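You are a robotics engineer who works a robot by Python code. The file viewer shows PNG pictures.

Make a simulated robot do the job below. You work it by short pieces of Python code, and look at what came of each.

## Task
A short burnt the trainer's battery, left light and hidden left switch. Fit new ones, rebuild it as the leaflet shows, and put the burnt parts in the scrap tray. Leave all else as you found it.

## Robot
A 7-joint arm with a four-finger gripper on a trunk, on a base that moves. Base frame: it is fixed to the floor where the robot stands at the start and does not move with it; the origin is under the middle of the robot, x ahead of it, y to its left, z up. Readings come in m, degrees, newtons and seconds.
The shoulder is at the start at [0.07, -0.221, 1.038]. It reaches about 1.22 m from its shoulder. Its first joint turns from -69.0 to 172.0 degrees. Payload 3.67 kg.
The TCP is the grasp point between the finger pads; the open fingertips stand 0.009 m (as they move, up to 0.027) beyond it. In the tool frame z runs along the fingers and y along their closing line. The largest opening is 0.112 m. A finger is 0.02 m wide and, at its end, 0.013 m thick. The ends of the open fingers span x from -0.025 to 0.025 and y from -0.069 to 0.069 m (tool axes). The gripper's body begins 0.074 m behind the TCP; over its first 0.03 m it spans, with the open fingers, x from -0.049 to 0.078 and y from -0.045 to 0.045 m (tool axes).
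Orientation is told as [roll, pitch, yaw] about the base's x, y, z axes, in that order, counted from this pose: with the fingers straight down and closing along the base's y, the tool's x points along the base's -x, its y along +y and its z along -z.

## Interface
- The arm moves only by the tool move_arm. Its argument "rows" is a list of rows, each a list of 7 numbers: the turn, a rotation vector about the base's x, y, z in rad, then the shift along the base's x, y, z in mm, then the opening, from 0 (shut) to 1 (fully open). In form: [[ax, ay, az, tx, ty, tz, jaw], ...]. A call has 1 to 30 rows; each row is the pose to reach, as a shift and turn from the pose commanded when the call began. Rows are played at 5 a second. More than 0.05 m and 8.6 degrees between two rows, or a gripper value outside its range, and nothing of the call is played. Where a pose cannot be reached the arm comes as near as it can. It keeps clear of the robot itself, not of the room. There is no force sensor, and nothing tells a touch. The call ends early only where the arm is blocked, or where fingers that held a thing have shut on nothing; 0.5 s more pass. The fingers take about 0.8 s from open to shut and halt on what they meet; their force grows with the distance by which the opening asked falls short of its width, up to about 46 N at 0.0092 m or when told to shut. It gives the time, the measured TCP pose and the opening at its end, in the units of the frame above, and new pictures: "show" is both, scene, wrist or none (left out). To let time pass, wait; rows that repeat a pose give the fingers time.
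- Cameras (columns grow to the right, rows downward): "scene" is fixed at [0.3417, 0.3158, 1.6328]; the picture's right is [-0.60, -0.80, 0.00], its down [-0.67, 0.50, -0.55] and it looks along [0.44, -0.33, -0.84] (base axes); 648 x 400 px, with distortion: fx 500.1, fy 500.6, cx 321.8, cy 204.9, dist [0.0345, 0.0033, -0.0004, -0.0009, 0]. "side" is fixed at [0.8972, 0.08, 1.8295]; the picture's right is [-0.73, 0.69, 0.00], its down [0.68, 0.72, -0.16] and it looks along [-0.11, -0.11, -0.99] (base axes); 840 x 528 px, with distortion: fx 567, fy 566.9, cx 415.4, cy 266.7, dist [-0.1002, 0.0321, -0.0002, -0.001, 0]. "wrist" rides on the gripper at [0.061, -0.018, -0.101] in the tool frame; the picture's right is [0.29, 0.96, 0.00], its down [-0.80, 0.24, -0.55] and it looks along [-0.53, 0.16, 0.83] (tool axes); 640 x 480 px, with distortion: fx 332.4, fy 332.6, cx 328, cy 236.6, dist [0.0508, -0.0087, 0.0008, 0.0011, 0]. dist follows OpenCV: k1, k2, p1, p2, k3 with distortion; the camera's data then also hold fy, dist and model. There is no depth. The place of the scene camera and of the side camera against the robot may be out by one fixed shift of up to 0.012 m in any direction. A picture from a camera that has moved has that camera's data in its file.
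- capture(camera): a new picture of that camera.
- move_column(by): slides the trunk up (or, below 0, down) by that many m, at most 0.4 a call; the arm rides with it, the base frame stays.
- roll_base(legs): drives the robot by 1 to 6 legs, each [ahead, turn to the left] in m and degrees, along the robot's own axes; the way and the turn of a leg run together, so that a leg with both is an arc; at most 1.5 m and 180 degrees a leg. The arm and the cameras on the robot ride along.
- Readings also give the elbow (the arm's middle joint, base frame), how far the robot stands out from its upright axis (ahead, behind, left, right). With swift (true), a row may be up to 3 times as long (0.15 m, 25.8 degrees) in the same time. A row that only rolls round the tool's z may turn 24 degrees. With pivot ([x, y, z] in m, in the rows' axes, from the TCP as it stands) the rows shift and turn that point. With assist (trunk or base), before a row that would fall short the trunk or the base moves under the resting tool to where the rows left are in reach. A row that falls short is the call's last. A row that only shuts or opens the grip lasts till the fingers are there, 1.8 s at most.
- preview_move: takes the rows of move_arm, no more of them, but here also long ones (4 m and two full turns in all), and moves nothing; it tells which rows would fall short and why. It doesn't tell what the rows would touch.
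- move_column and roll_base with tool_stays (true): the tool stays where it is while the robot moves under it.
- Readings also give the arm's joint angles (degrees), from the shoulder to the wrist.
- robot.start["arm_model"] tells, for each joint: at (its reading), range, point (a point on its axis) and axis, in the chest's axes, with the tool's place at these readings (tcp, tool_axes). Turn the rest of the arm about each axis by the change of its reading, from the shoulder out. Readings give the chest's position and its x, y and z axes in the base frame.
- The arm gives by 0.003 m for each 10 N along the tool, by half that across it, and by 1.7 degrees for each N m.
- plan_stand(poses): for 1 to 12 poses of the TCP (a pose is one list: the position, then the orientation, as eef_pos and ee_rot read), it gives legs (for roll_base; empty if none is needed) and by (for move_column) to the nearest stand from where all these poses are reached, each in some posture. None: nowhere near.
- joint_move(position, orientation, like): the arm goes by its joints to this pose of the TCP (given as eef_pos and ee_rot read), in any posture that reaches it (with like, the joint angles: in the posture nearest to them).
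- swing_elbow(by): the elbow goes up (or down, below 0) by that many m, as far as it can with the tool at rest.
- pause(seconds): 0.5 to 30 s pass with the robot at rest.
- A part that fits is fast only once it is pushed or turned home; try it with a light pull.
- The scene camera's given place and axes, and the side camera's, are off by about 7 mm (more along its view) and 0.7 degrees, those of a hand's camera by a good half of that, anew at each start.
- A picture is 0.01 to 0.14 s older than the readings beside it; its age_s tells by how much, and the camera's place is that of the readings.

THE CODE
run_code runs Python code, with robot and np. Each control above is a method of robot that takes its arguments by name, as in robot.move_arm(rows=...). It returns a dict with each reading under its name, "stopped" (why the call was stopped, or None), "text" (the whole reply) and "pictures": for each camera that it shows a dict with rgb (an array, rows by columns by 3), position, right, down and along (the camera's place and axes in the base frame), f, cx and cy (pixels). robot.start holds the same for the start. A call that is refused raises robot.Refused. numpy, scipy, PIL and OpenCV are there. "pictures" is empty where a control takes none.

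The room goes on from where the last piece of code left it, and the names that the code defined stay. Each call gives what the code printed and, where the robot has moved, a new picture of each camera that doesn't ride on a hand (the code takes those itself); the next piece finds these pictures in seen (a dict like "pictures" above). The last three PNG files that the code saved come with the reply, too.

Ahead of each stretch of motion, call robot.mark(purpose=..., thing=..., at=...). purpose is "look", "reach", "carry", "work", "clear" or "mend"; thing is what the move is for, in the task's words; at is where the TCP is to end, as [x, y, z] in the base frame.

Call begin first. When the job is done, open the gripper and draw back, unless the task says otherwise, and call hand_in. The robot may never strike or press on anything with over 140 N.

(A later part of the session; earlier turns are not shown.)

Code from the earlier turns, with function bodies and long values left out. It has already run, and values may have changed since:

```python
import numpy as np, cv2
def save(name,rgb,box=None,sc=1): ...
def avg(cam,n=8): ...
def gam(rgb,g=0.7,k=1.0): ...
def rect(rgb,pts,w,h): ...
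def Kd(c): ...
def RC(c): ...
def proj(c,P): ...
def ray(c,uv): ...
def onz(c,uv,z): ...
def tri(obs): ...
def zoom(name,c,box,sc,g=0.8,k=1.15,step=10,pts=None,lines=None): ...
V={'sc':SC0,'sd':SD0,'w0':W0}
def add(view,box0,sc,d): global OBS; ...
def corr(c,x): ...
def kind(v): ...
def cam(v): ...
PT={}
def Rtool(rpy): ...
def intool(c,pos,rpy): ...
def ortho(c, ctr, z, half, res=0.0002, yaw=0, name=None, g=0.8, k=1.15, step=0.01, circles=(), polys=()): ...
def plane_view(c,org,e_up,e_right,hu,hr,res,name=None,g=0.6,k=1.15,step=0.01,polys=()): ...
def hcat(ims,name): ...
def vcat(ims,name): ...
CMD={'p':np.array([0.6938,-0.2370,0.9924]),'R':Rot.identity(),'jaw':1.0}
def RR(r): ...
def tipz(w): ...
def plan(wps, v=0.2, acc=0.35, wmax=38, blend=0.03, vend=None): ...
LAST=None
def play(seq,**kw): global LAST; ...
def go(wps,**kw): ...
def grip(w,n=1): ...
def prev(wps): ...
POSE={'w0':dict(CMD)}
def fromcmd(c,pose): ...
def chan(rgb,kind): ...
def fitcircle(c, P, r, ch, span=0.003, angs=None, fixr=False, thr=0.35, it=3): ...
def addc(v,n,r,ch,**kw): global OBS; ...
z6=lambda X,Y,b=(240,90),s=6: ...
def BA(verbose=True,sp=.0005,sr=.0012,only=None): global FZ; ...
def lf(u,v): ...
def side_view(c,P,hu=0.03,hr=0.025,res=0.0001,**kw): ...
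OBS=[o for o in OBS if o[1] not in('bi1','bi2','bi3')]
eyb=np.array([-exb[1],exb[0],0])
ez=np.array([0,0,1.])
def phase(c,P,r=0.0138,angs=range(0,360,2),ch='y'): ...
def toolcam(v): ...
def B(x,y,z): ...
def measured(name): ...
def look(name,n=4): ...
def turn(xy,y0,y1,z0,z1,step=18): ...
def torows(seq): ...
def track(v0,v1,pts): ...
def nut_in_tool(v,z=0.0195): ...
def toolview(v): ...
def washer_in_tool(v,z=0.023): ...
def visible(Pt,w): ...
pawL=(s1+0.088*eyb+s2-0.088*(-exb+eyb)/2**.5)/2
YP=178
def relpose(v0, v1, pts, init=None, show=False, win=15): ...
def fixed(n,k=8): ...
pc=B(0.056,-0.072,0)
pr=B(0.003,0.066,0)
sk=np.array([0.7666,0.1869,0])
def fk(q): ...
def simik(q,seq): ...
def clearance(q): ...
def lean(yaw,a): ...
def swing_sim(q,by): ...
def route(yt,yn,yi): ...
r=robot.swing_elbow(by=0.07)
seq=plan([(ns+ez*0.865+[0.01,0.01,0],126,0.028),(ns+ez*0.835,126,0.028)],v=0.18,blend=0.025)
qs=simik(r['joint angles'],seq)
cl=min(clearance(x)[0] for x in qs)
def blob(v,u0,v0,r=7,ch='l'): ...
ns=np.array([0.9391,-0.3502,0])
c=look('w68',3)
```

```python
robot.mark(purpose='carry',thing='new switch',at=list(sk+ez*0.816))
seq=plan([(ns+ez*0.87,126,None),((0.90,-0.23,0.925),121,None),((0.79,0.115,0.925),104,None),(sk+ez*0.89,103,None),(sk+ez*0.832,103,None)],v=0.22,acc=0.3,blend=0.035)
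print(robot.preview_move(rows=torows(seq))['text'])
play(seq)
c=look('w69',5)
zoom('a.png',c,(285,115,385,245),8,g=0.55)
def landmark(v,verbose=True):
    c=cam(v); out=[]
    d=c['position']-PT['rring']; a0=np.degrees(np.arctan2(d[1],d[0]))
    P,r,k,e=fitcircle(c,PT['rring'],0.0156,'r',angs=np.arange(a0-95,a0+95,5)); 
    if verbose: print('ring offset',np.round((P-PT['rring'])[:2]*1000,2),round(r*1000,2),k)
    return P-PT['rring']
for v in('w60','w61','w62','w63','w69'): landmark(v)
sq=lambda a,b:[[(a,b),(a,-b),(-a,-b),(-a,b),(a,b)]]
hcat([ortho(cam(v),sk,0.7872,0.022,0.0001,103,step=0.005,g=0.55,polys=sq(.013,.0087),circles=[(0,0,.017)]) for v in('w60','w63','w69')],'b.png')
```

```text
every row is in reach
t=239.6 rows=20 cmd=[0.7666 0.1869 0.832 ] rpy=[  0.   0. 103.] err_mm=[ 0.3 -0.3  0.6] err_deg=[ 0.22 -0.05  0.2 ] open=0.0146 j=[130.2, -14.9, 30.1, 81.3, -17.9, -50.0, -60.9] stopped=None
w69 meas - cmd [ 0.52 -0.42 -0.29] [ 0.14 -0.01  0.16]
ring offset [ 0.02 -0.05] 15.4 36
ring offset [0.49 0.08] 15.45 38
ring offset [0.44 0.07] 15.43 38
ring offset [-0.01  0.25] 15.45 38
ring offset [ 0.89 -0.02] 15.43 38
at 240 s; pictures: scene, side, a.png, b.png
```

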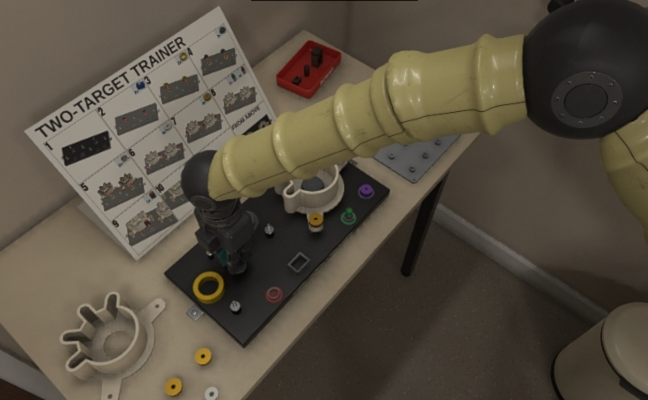

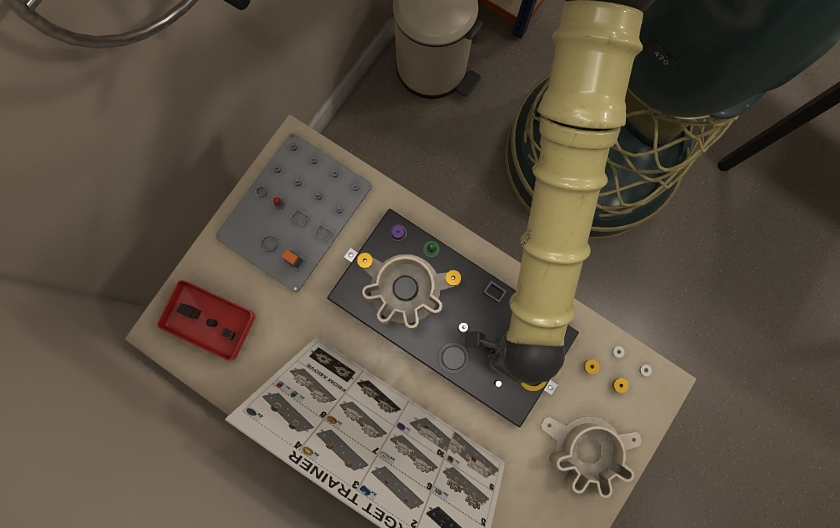

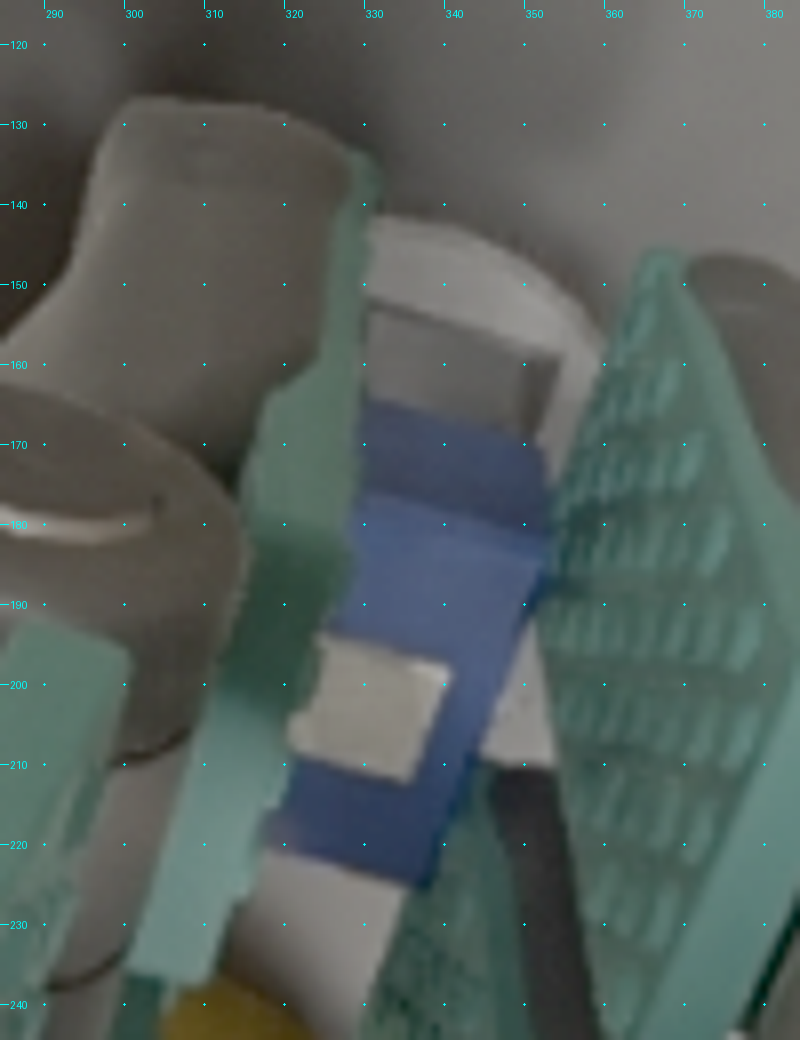

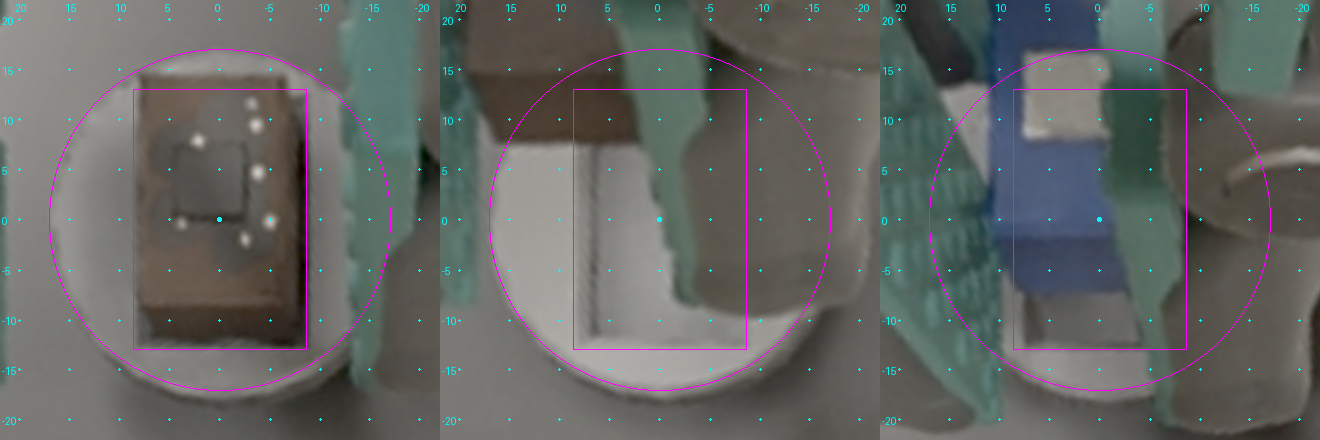

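```python
sk2=sk+[0.0003,0.0003,0]
play([(sk2+ez*z,CMD['R'],CMD['jaw']) for z in (0.829,0.825,0.822,0.820,0.818,0.8165)])
c=look('w70',3); landmark('w70')
assert POSE['w70']['m']['p'][2]<0.8205
robot.mark(purpose='work',thing='new switch',at=list(sk2+ez*0.816))
play([(sk2+ez*z,CMD['R'],CMD['jaw']) for z in (0.8145,0.8125,0.811)])
c2=look('w71',3); landmark('w71')
hcat([zoom(None,cam(q),(295,145,365,235),7,g=0.55) for q in ('w70','w71','w62')],'a.png')
zoom('b.png',cam('w62'),(0,0,640,400),2.2,step=20)
```

```text
t=241.2 rows=6 cmd=[0.7669 0.1872 0.8165] rpy=[  0.   0. 103.] err_mm=[ 0.  -0.5 -0.1] err_deg=[ 0.22 -0.05  0.2 ] open=0.0146 j=[128.1, -13.6, 31.9, 81.2, -22.3, -49.8, -58.0] stopped=None
w70 meas - cmd [ 0.11 -0.36  0.12] [0.14 0.01 0.15]
ring offset [ 0.7 -0.1] 15.36 38
t=242.0 rows=3 cmd=[0.7669 0.1872 0.811 ] rpy=[  0.   0. 103.] err_mm=[-0.5 -0.5  5.5] err_deg=[ 0.12 -0.07  0.2 ] open=0.0146 j=[128.0, -13.7, 31.8, 81.1, -22.3, -49.8, -58.0] stopped=None
w71 meas - cmd [-0.33 -0.9   5.79] [ 0.11 -0.03  0.2 ]
ring offset [-0.49 -0.04] 15.49 38
at 242 s; pictures: scene, side, a.png, b.png
```

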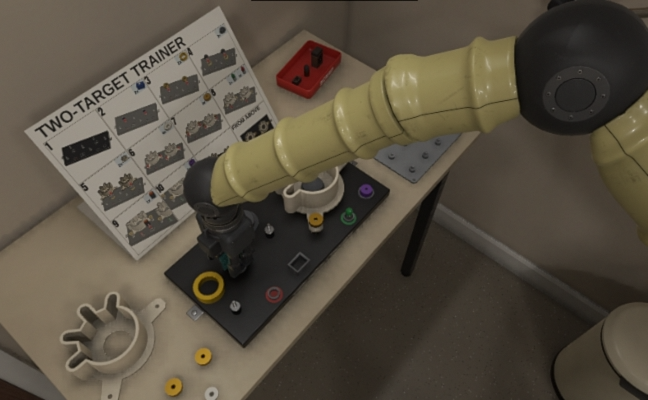

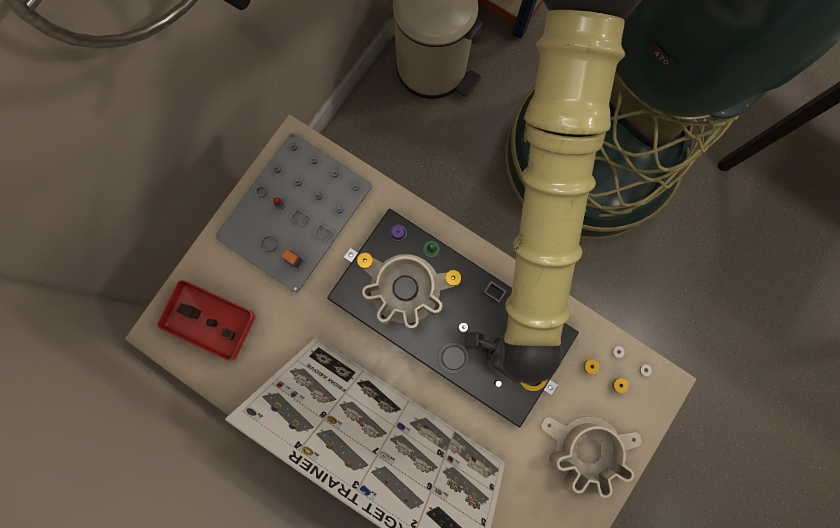

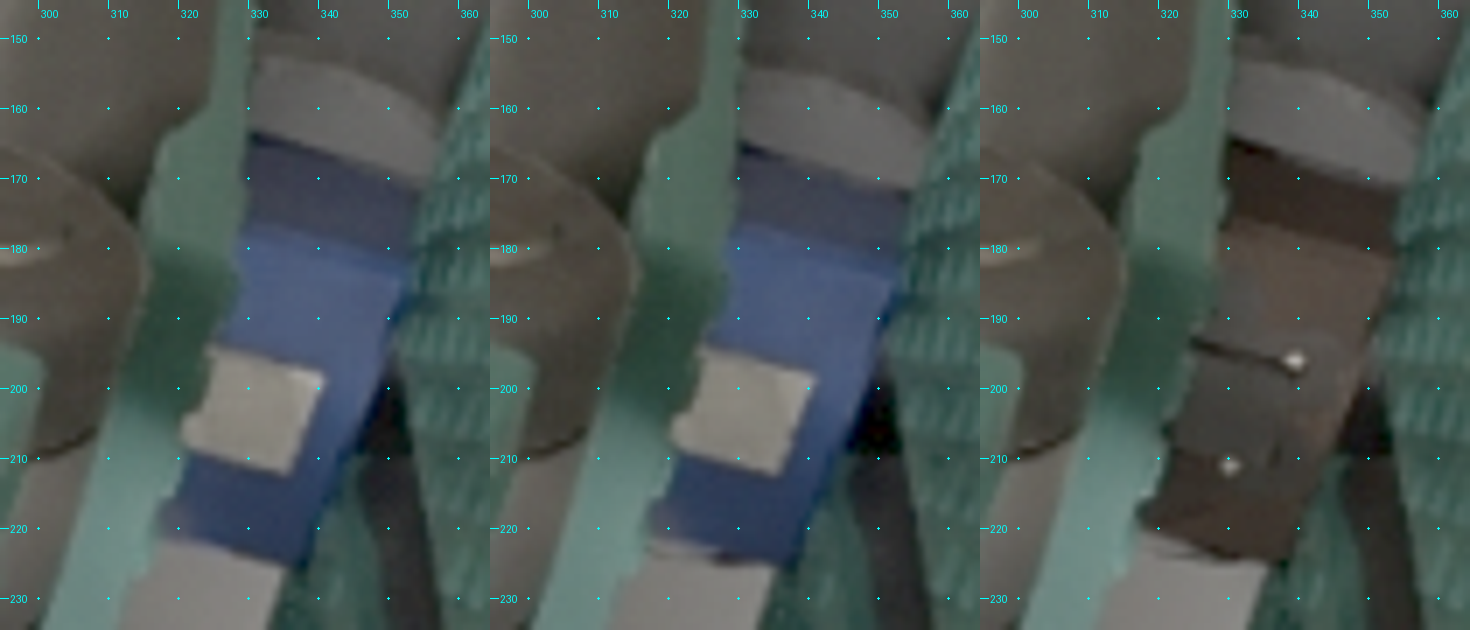

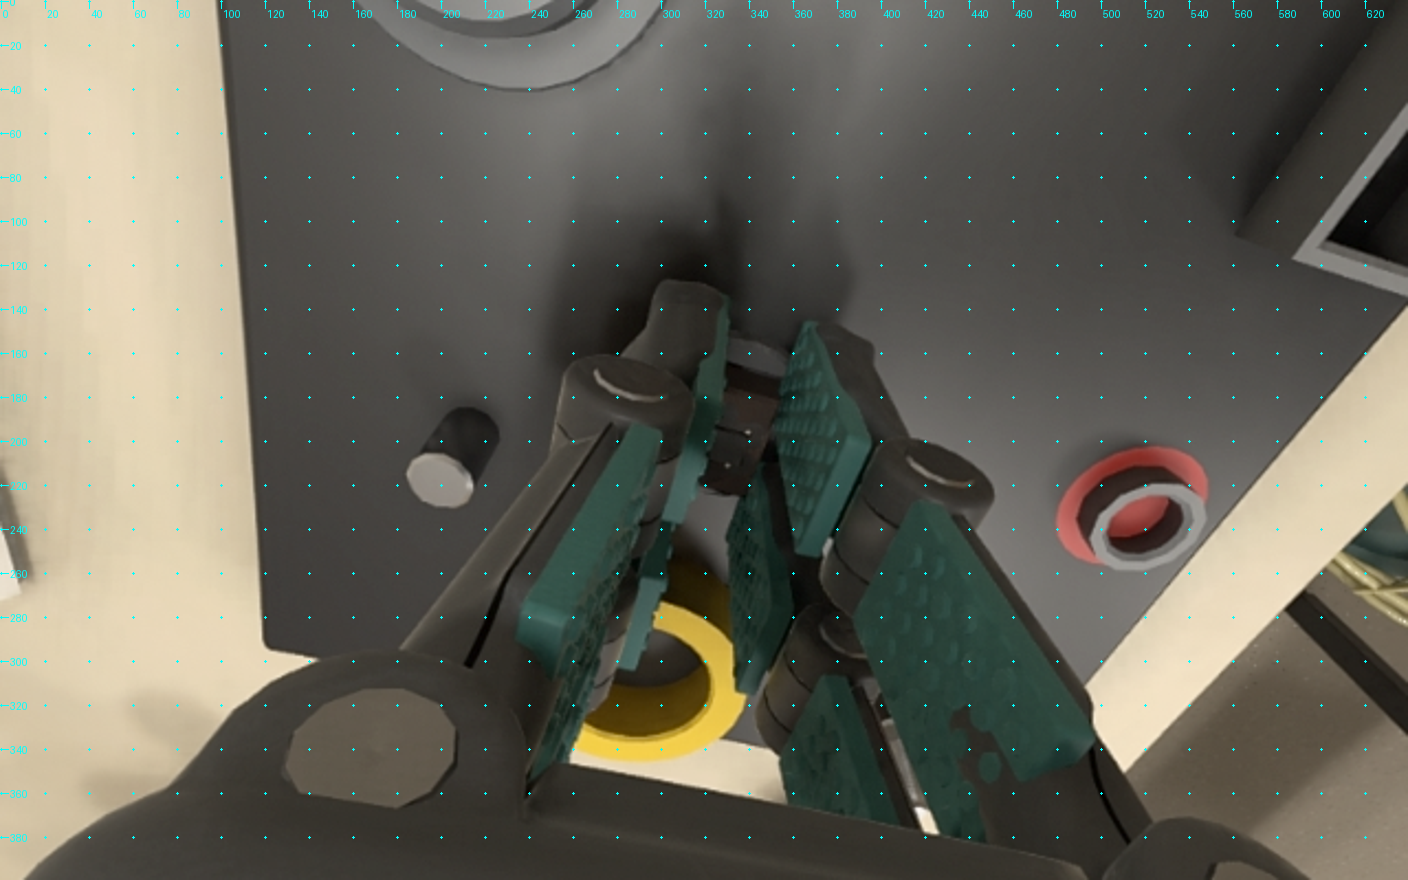

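```python
BP=[(587,117,.797),(601,111,.797),(561,106,.7812),(120,293,.7812),(186,212,.8025),(212,226,.8025),(481,233,.7812),(547,217,.7812),(510,257,.789),(235,39,.783),(335,318,.799)]
relpose('w62','w70',BP); relpose('w62','w71',BP,show=True)
play([(sk2+ez*z,CMD['R'],CMD['jaw']) for z in (0.8145,0.8168,0.8178)])
c3=look('w72',3); relpose('w71','w72',BP); print(track('w71','w72',BP))
hcat([zoom(None,cam(q),(295,145,365,235),7,g=0.55) for q in ('w71','w72')],'a.png')
```

```text
w62 -> w70 shift mm [ 0.25 -0.02 -1.14] turn deg [ 0.01  0.13 -0.03] n 11 cost 11.5
[0.96 0.94 0.8  0.97 0.97 0.99 0.98 0.96 0.97 0.94 0.97] [-0.1  0.   0.   0.  -0.  -0.2 -0.  -0.3  0.   0.1 -0.3  0.3 -0.5 -0.1  0.1  0.   0.6 -0.2  3.4  0.  -0.3  0.2]
w62 -> w71 shift mm [ 0.53  0.   -0.31] turn deg [-0.23  0.09 -0.1 ] n 11 cost 15.0
t=242.8 rows=3 cmd=[0.7669 0.1872 0.8178] rpy=[  0.   0. 103.] err_mm=[-0.4 -0.5 -1.3] err_deg=[0.1  0.02 0.2 ] open=0.0137 j=[128.1, -13.6, 31.9, 81.2, -22.2, -49.9, -58.0] stopped=None
w72 meas - cmd [-0.24 -0.87 -1.05] [0.09 0.04 0.19]
w71 -> w72 shift mm [-0.03 -0.04  0.04] turn deg [-0.04 -0.05  0.04] n 11 cost 2.4
(array([ 0.01,  0.04, -0.14]), array([ 0.36, -0.11, -0.2 ]), np.float64(168.1))
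at 243 s; pictures: scene, side, a.png
```

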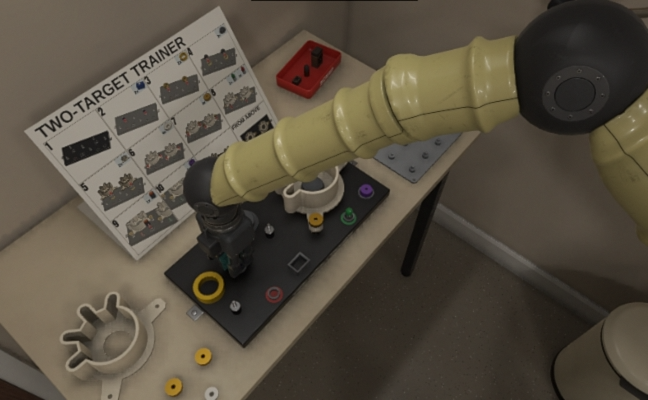

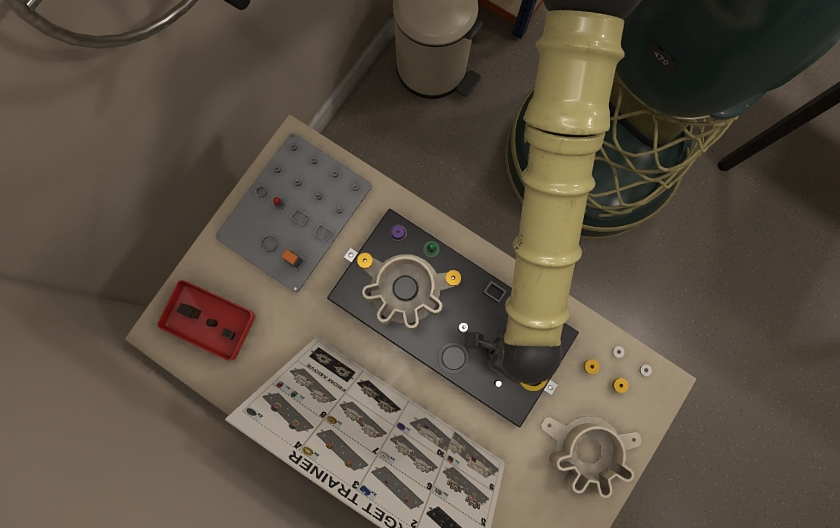

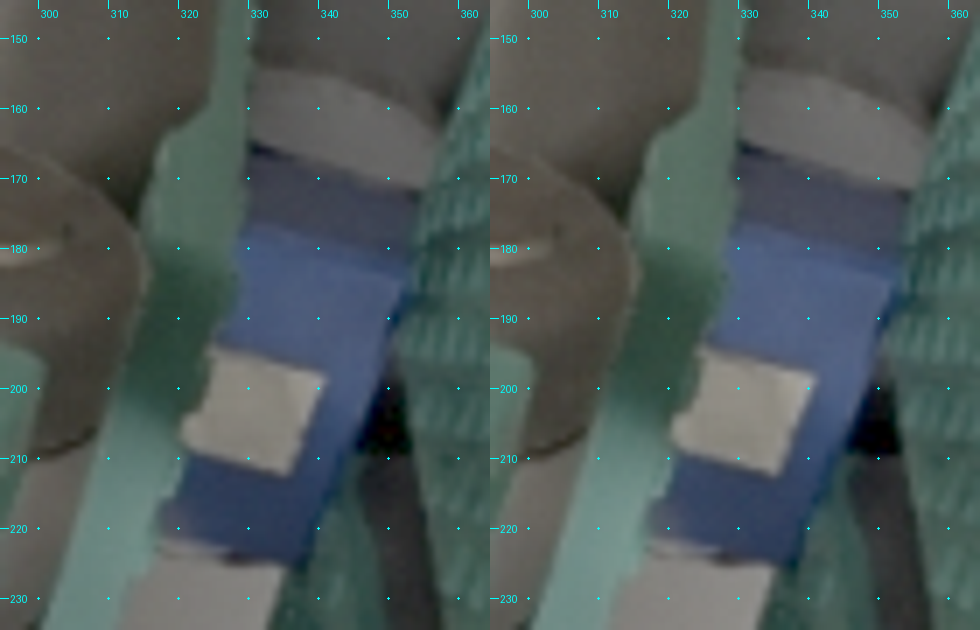

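```python
robot.mark(purpose='clear',thing='new switch',at=list(sk2+ez*0.845))
play([(sk2+ez*0.8162,CMD['R'],0.028/0.112)]*2)
c=look('w73',3)
go([(sk2+ez*0.842,103,None)],v=0.12,acc=0.3)
c1=look('w74',4)
robot.mark(purpose='reach',thing='ring round the left switch',at=list(pr+ez*0.8132))
go([(sk2+ez*0.868+0.004*eyb,103,0.036),(pr+ez*0.868,YP,0.066),(pr+ez*0.8132,YP,0.066)],v=0.15,acc=0.25,blend=0.013)
c2=look('w75',3)
def ring_in_tool(v,z=0.0142):
    P,r,k,e=fitcircle(toolview(v),(0,0,-z),0.027,'y',angs=range(-65,66,5),span=0.003); P2,r2,k2,e2=fitcircle(toolview(v),(0,0,-z),0.027,'y',angs=range(-65,66,5),span=0.003,fixr=True)
    return np.round(P[:2]*1000,2),round(r*1000,2),np.round(P2[:2]*1000,2)
for v in('w56','w57','w58','w59','w75'): print(v,ring_in_tool(v))
hcat([zoom(None,cam(q),(285,125,375,235),4,g=0.55) for q in ('w61','w73','w60','w74')],'a.png')
zoom('b.png',c2,(150,50,600,350),3,step=20)
```

```text
t=243.5 rows=2 cmd=[0.7669 0.1872 0.8162] rpy=[  0.   0. 103.] err_mm=[ 0.  -0.6  0.2] err_deg=[0.15 0.24 0.2 ] open=0.0283 j=[128.0, -13.6, 31.8, 81.1, -22.2, -50.0, -58.0] stopped=None
w73 meas - cmd [ 0.34 -0.35  0.64] [0.09 0.16 0.11]
t=244.5 rows=3 cmd=[0.7669 0.1872 0.842 ] rpy=[  0.   0. 103.] err_mm=[ 0.7 -0.9 -0.2] err_deg=[0.17 0.14 0.2 ] open=0.0283 j=[129.7, -13.0, 32.6, 81.0, -21.8, -51.8, -58.3] stopped=None
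w74 meas - cmd [ 1.23 -1.23 -0.05] [0.13 0.14 0.18]
t=248.2 rows=16 cmd=[0.7549 0.252  0.8132] rpy=[  0.   0. 178.] err_mm=[ 0.6 -1.6  1. ] err_deg=[-0.2   0.11 -0.1 ] open=0.0673 j=[119.3, -10.3, 46.7, 76.0, -42.5, -58.5, -117.7] stopped=None
w75 meas - cmd [ 0.6  -0.83  1.22] [-0.16  0.08 -0.1 ]
w56 (array([-0.12, -0.17]), np.float64(26.86), array([-0.3 , -0.17]))
w57 (array([-0.08, -0.11]), np.float64(26.87), array([-0.24, -0.09]))
w58 (array([-0.1 , -0.11]), np.float64(26.87), array([-0.25, -0.11]))
w59 (array([ 0.03, -0.08]), np.float64(27.05), array([ 0.08, -0.09]))
w75 (array([-0.09, -0.6 ]), np.float64(26.8), array([-0.32, -0.6 ]))
at 248 s; pictures: scene, side, a.png, b.png
```

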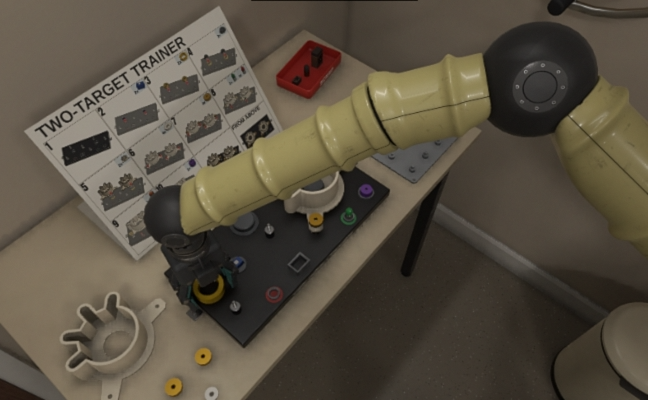

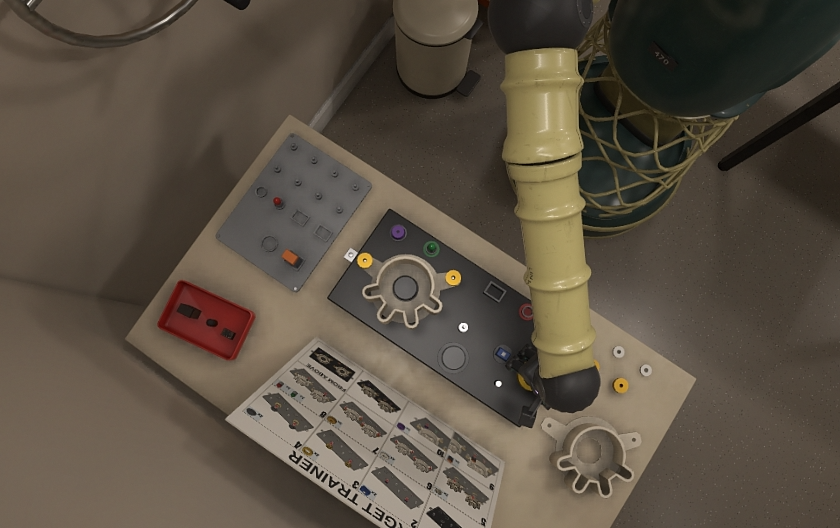

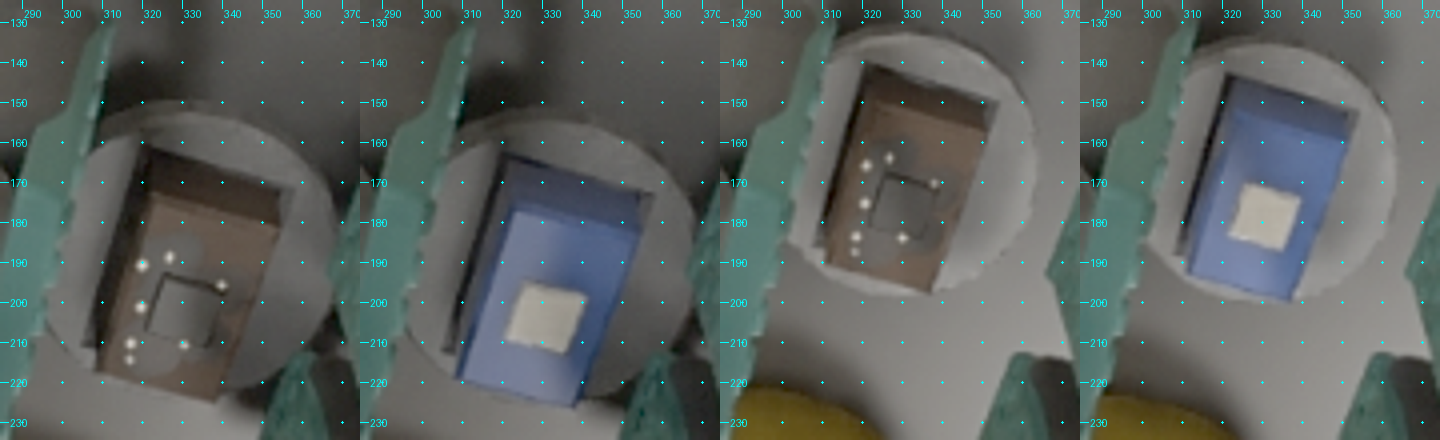

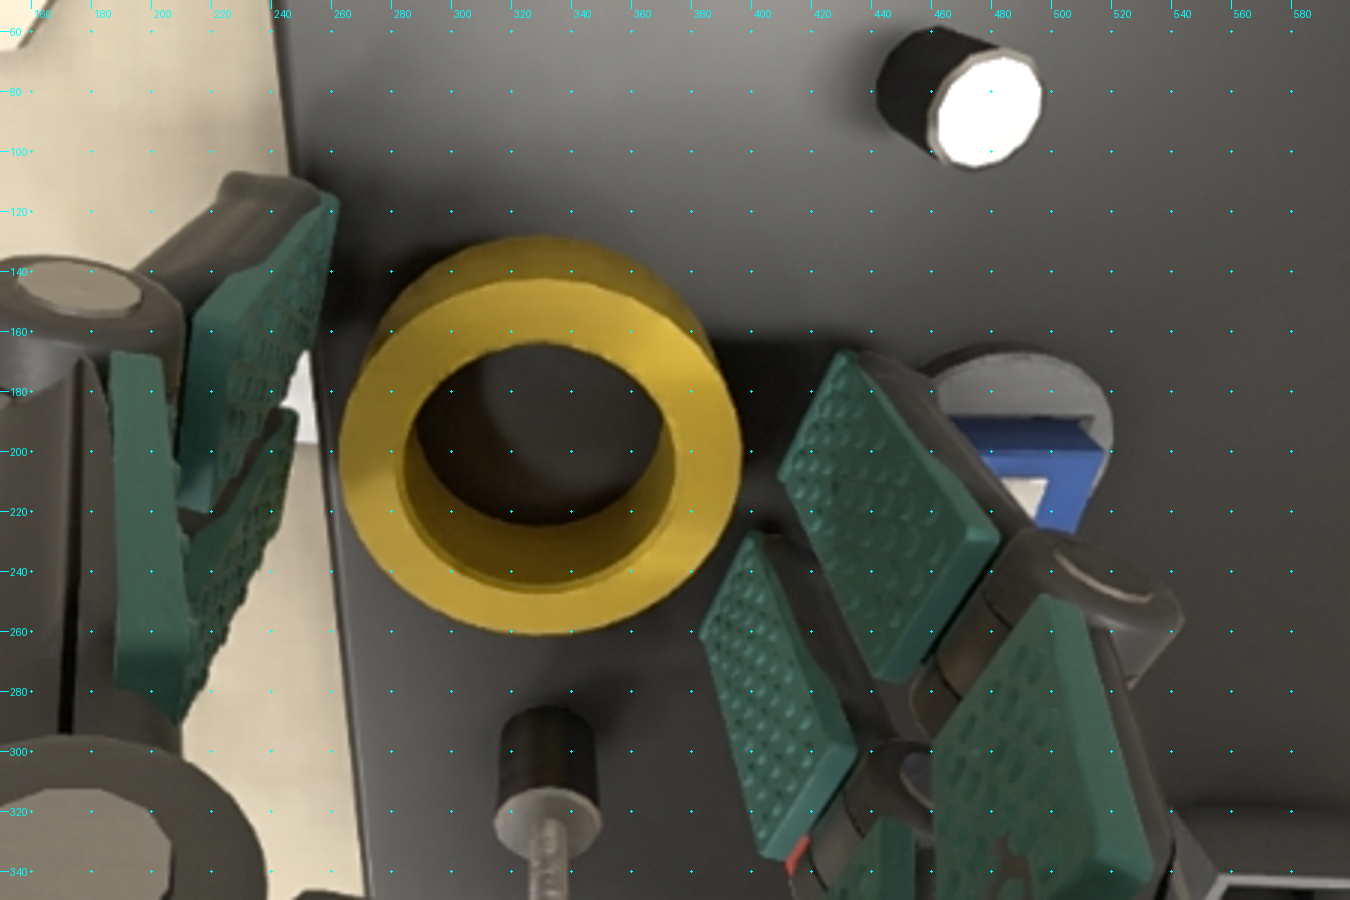

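```python
grip(0.049)
robot.mark(purpose='carry',thing='ring round the left switch',at=list(pawL+ez*0.813))
go([(pr+ez*0.848,YP,None),(pawL+ez*0.848,YP,None),(pawL+ez*0.8235,YP,None)],v=0.12,acc=0.15,blend=0.012)
c=look('w76',4); print(ring_in_tool('w76'))
def post3(v):
    c=cam(v); P,r,k,e=fitcircle(c,B(0.05,0.0205,0.8025),0.006,'l',span=0.002); return P
P3=post3('w57')
for v in('w56','w57','w58','w76'):
    off=post3(v)-P3; m=POSE[v]['m']['p']; print(v,'true tcp - pawL (post)',np.round((m-off-pawL)[:2]*1000,2),end=' '); o=landmark(v,False); print('(ring)',np.round((m-o-pawL)[:2]*1000,2))
hcat([zoom(None,cam(q),(240,30,420,350),3,g=0.6) for q in ('w57','w76')],'a.png')
```

```text
t=248.8 rows=1 cmd=[0.7549 0.252  0.8132] rpy=[  0.   0. 178.] err_mm=[-0.1 -0.7  0.6] err_deg=[-0.2   0.11 -0.1 ] open=0.0528 j=[119.3, -10.3, 46.7, 76.1, -42.5, -58.4, -117.6] stopped=None
t=251.1 rows=10 cmd=[0.7667 0.187  0.8235] rpy=[  0.   0. 178.] err_mm=[-0.1  0.3  0.7] err_deg=[-0.1  0.1 -0.1] open=0.0528 j=[121.3, -4.8, 45.0, 81.0, -43.2, -57.1, -120.0] stopped=None
w76 meas - cmd [0.31 0.09 0.22] [-0.11  0.11 -0.08]
(array([-0.6 , -0.25]), np.float64(26.67), array([-1.01, -0.24]))
w56 true tcp - pawL (post) [ 0.13 -0.5 ] (ring) [-0.07 -0.53]
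w57 true tcp - pawL (post) [ 0.06 -0.6 ] (ring) [-0.14 -0.63]
w58 true tcp - pawL (post) [ 0.8  -1.37] (ring) [ 0.2 -1.5]
w76 true tcp - pawL (post) [ 0.84 -1.05] (ring) [ 0.59 -0.74]
at 251 s; pictures: scene, side, a.png
```

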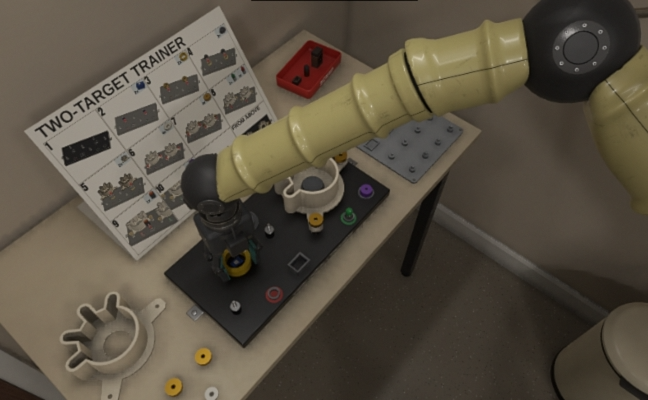

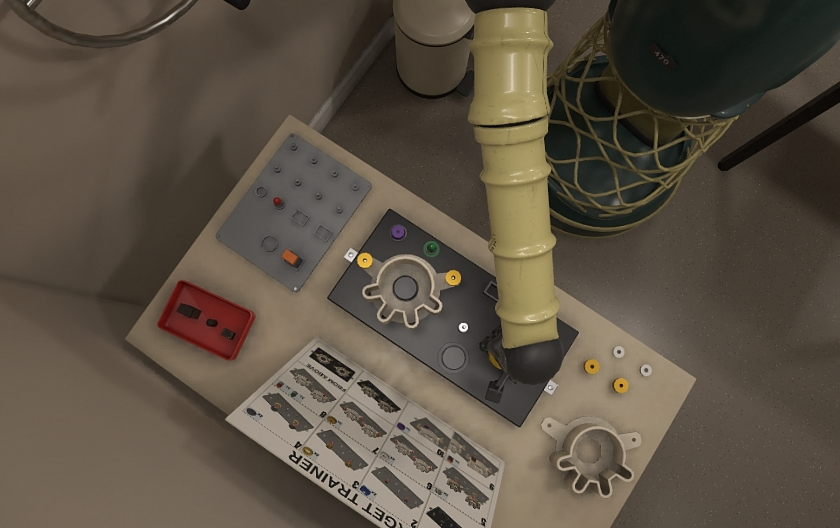

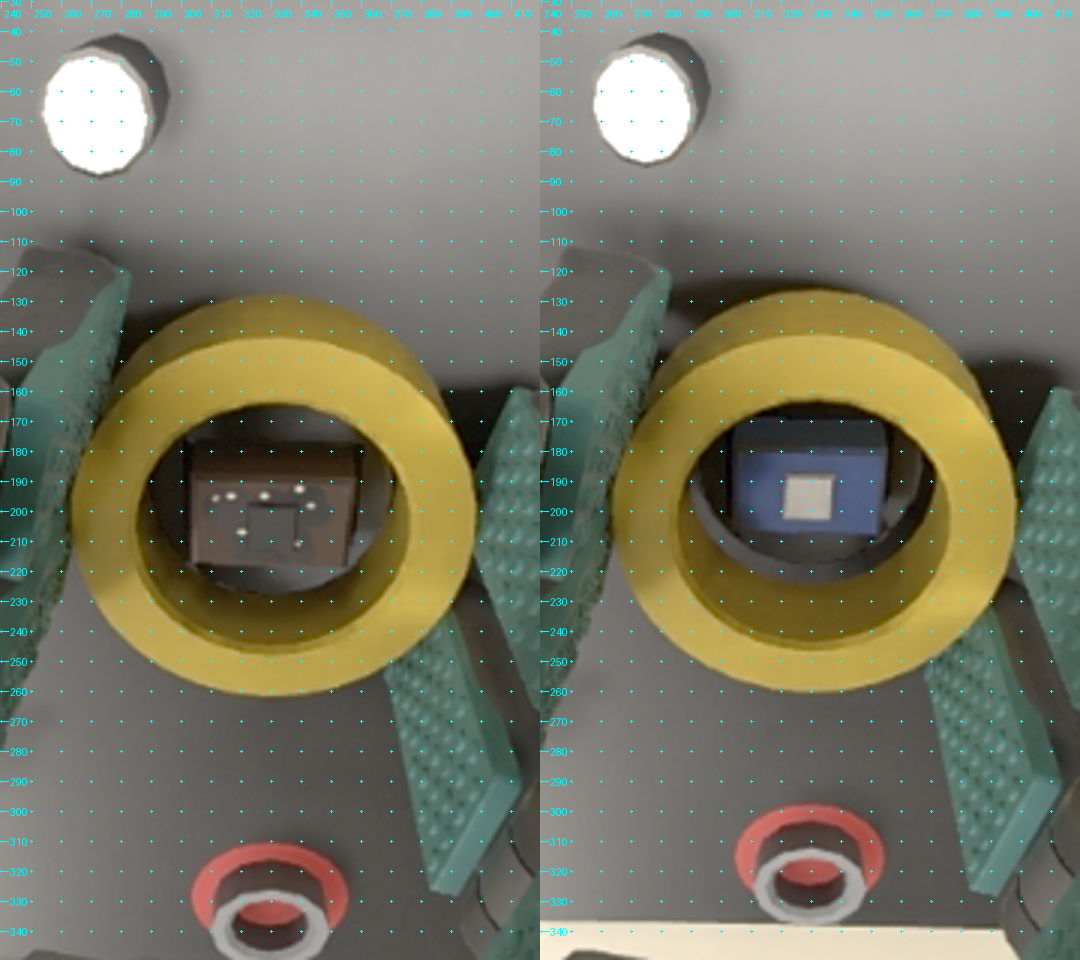

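```python
t=pawL+[-0.0007,0.0003,0]
play([(t+ez*z,CMD['R'],CMD['jaw']) for z in (0.822,0.820,0.818,0.8155,0.8135,0.8125)])
c=look('w77',3); print(ring_in_tool('w77'))
for v in('w77',):
    off=post3(v)-P3; m=POSE[v]['m']['p']; print(v,'true tcp - pawL (post)',np.round((m-off-pawL)[:2]*1000,2),end=' '); o=landmark(v,False); print('(ring)',np.round((m-o-pawL)[:2]*1000,2))
hcat([zoom(None,cam(q),(240,30,420,350),3,g=0.6) for q in ('w57','w77')],'a.png')
```

```text
t=252.5 rows=6 cmd=[0.766  0.1873 0.8125] rpy=[  0.   0. 178.] err_mm=[-1.1  0.5  1. ] err_deg=[-0.2   0.11 -0.1 ] open=0.0528 j=[120.8, -5.0, 44.6, 81.1, -43.4, -56.4, -119.8] stopped=None
w77 meas - cmd [-0.77  0.66  1.41] [-0.12  0.07 -0.13]
(array([-0.65, -0.26]), np.float64(26.72), array([-0.99, -0.27]))
w77 true tcp - pawL (post) [-0.14 -0.99] (ring) [-0.47 -0.8 ]
at 253 s; pictures: scene, side, a.png
```

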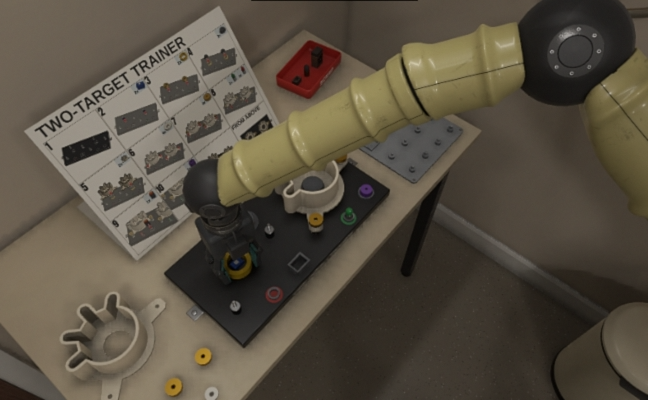

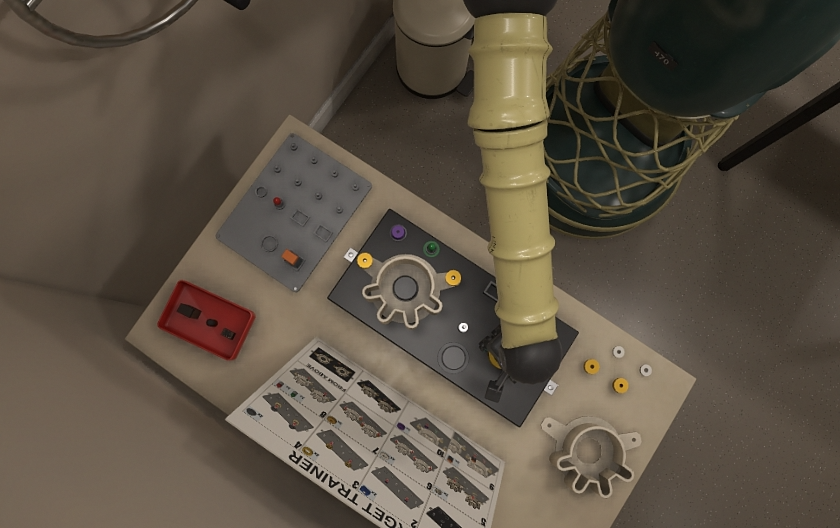

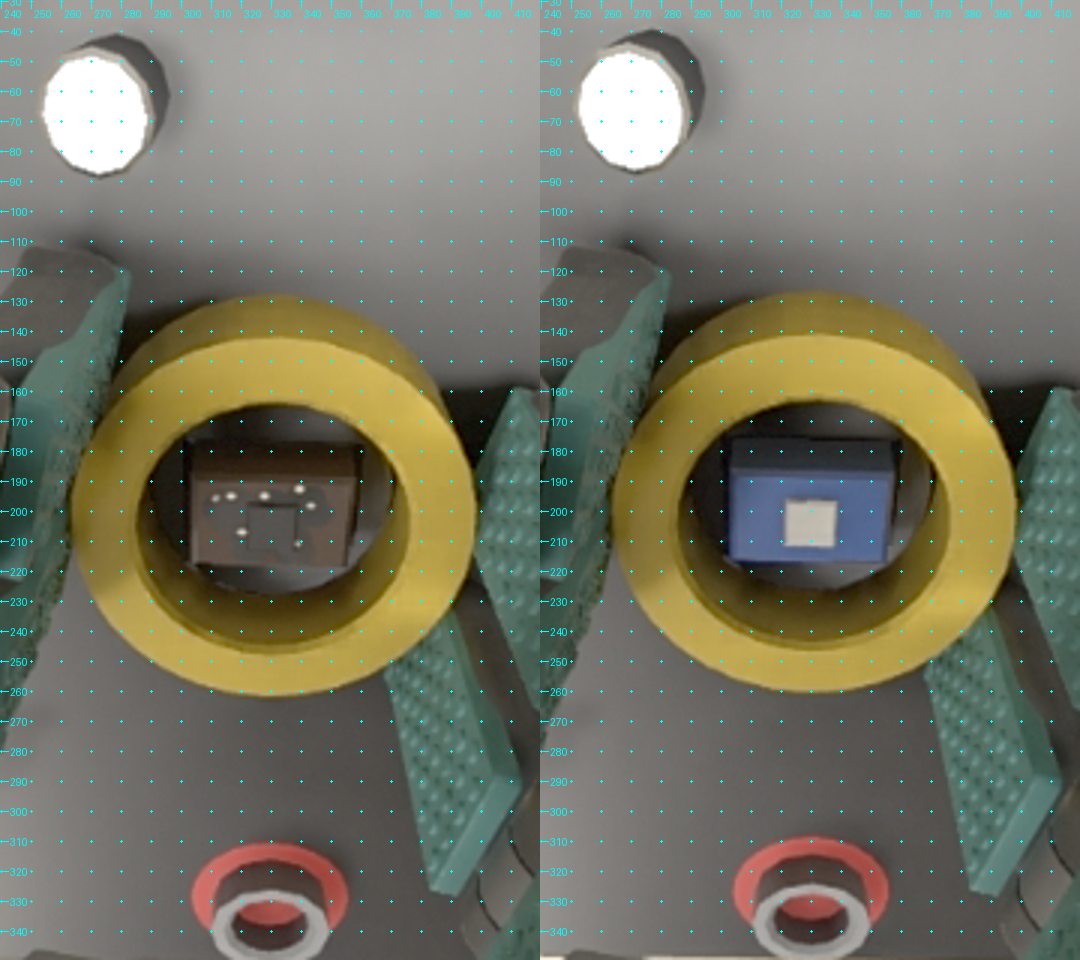

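```python
robot.mark(purpose='clear',thing='ring round the left switch',at=list(t+ez*0.845))
play([(t+ez*0.8135,CMD['R'],0.064/0.112)]*3)
go([(t+ez*0.842,YP,None)],v=0.12,acc=0.3)
c1=look('w78',3)
robot.mark(purpose='reach',thing='cap over the left switch',at=list(pc+ez*0.8145))
go([(t+ez*0.862,YP,None),(pc+ez*0.862,YP,0.056),(pc+ez*0.8143,YP,0.056)],v=0.15,acc=0.22,blend=0.02)
c2=look('w79',4)
grip(0.039)
c3=look('w80',4)
hcat([zoom(None,cam(q),(255,110,405,265),3.3,g=0.55) for q in ('w53','w79','w80')],'a.png')
hcat([zoom(None,cam(q),(260,95,400,240),5,g=0.6) for q in ('w55','w78')],'b.png')
```

```text
t=253.2 rows=3 cmd=[0.766  0.1873 0.8135] rpy=[  0.   0. 178.] err_mm=[-0.9  0.4 -0.2] err_deg=[-0.2   0.11 -0.1 ] open=0.0638 j=[120.8, -5.0, 44.6, 81.1, -43.4, -56.4, -119.9] stopped=None
t=254.5 rows=4 cmd=[0.766  0.1873 0.842 ] rpy=[  0.   0. 178.] err_mm=[ 0.6 -1.   0.3] err_deg=[-0.2   0.11 -0.1 ] open=0.0638 j=[122.6, -4.5, 45.6, 81.1, -42.4, -58.2, -120.4] stopped=None
w78 meas - cmd [ 0.22 -1.02  0.71] [-0.11  0.08 -0.16]
t=256.7 rows=9 cmd=[0.8374 0.1294 0.8143] rpy=[  0.   0. 178.] err_mm=[ 0.8  0.5 -0.4] err_deg=[-0.09  0.2  -0.1 ] open=0.0561 j=[117.2, -1.4, 43.5, 73.5, -44.0, -60.4, -127.7] stopped=None
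w79 meas - cmd [ 0.81  0.   -0.16] [-0.09  0.15 -0.13]
t=257.3 rows=1 cmd=[0.8374 0.1294 0.8143] rpy=[  0.   0. 178.] err_mm=[0.9 0.7 1.2] err_deg=[-0.09  0.2  -0.1 ] open=0.0429 j=[117.2, -1.4, 43.5, 73.5, -44.0, -60.5, -127.8] stopped=None
w80 meas - cmd [1.44 0.11 1.47] [-0.08  0.11 -0.12]
at 257 s; pictures: scene, side, a.png, b.png
```

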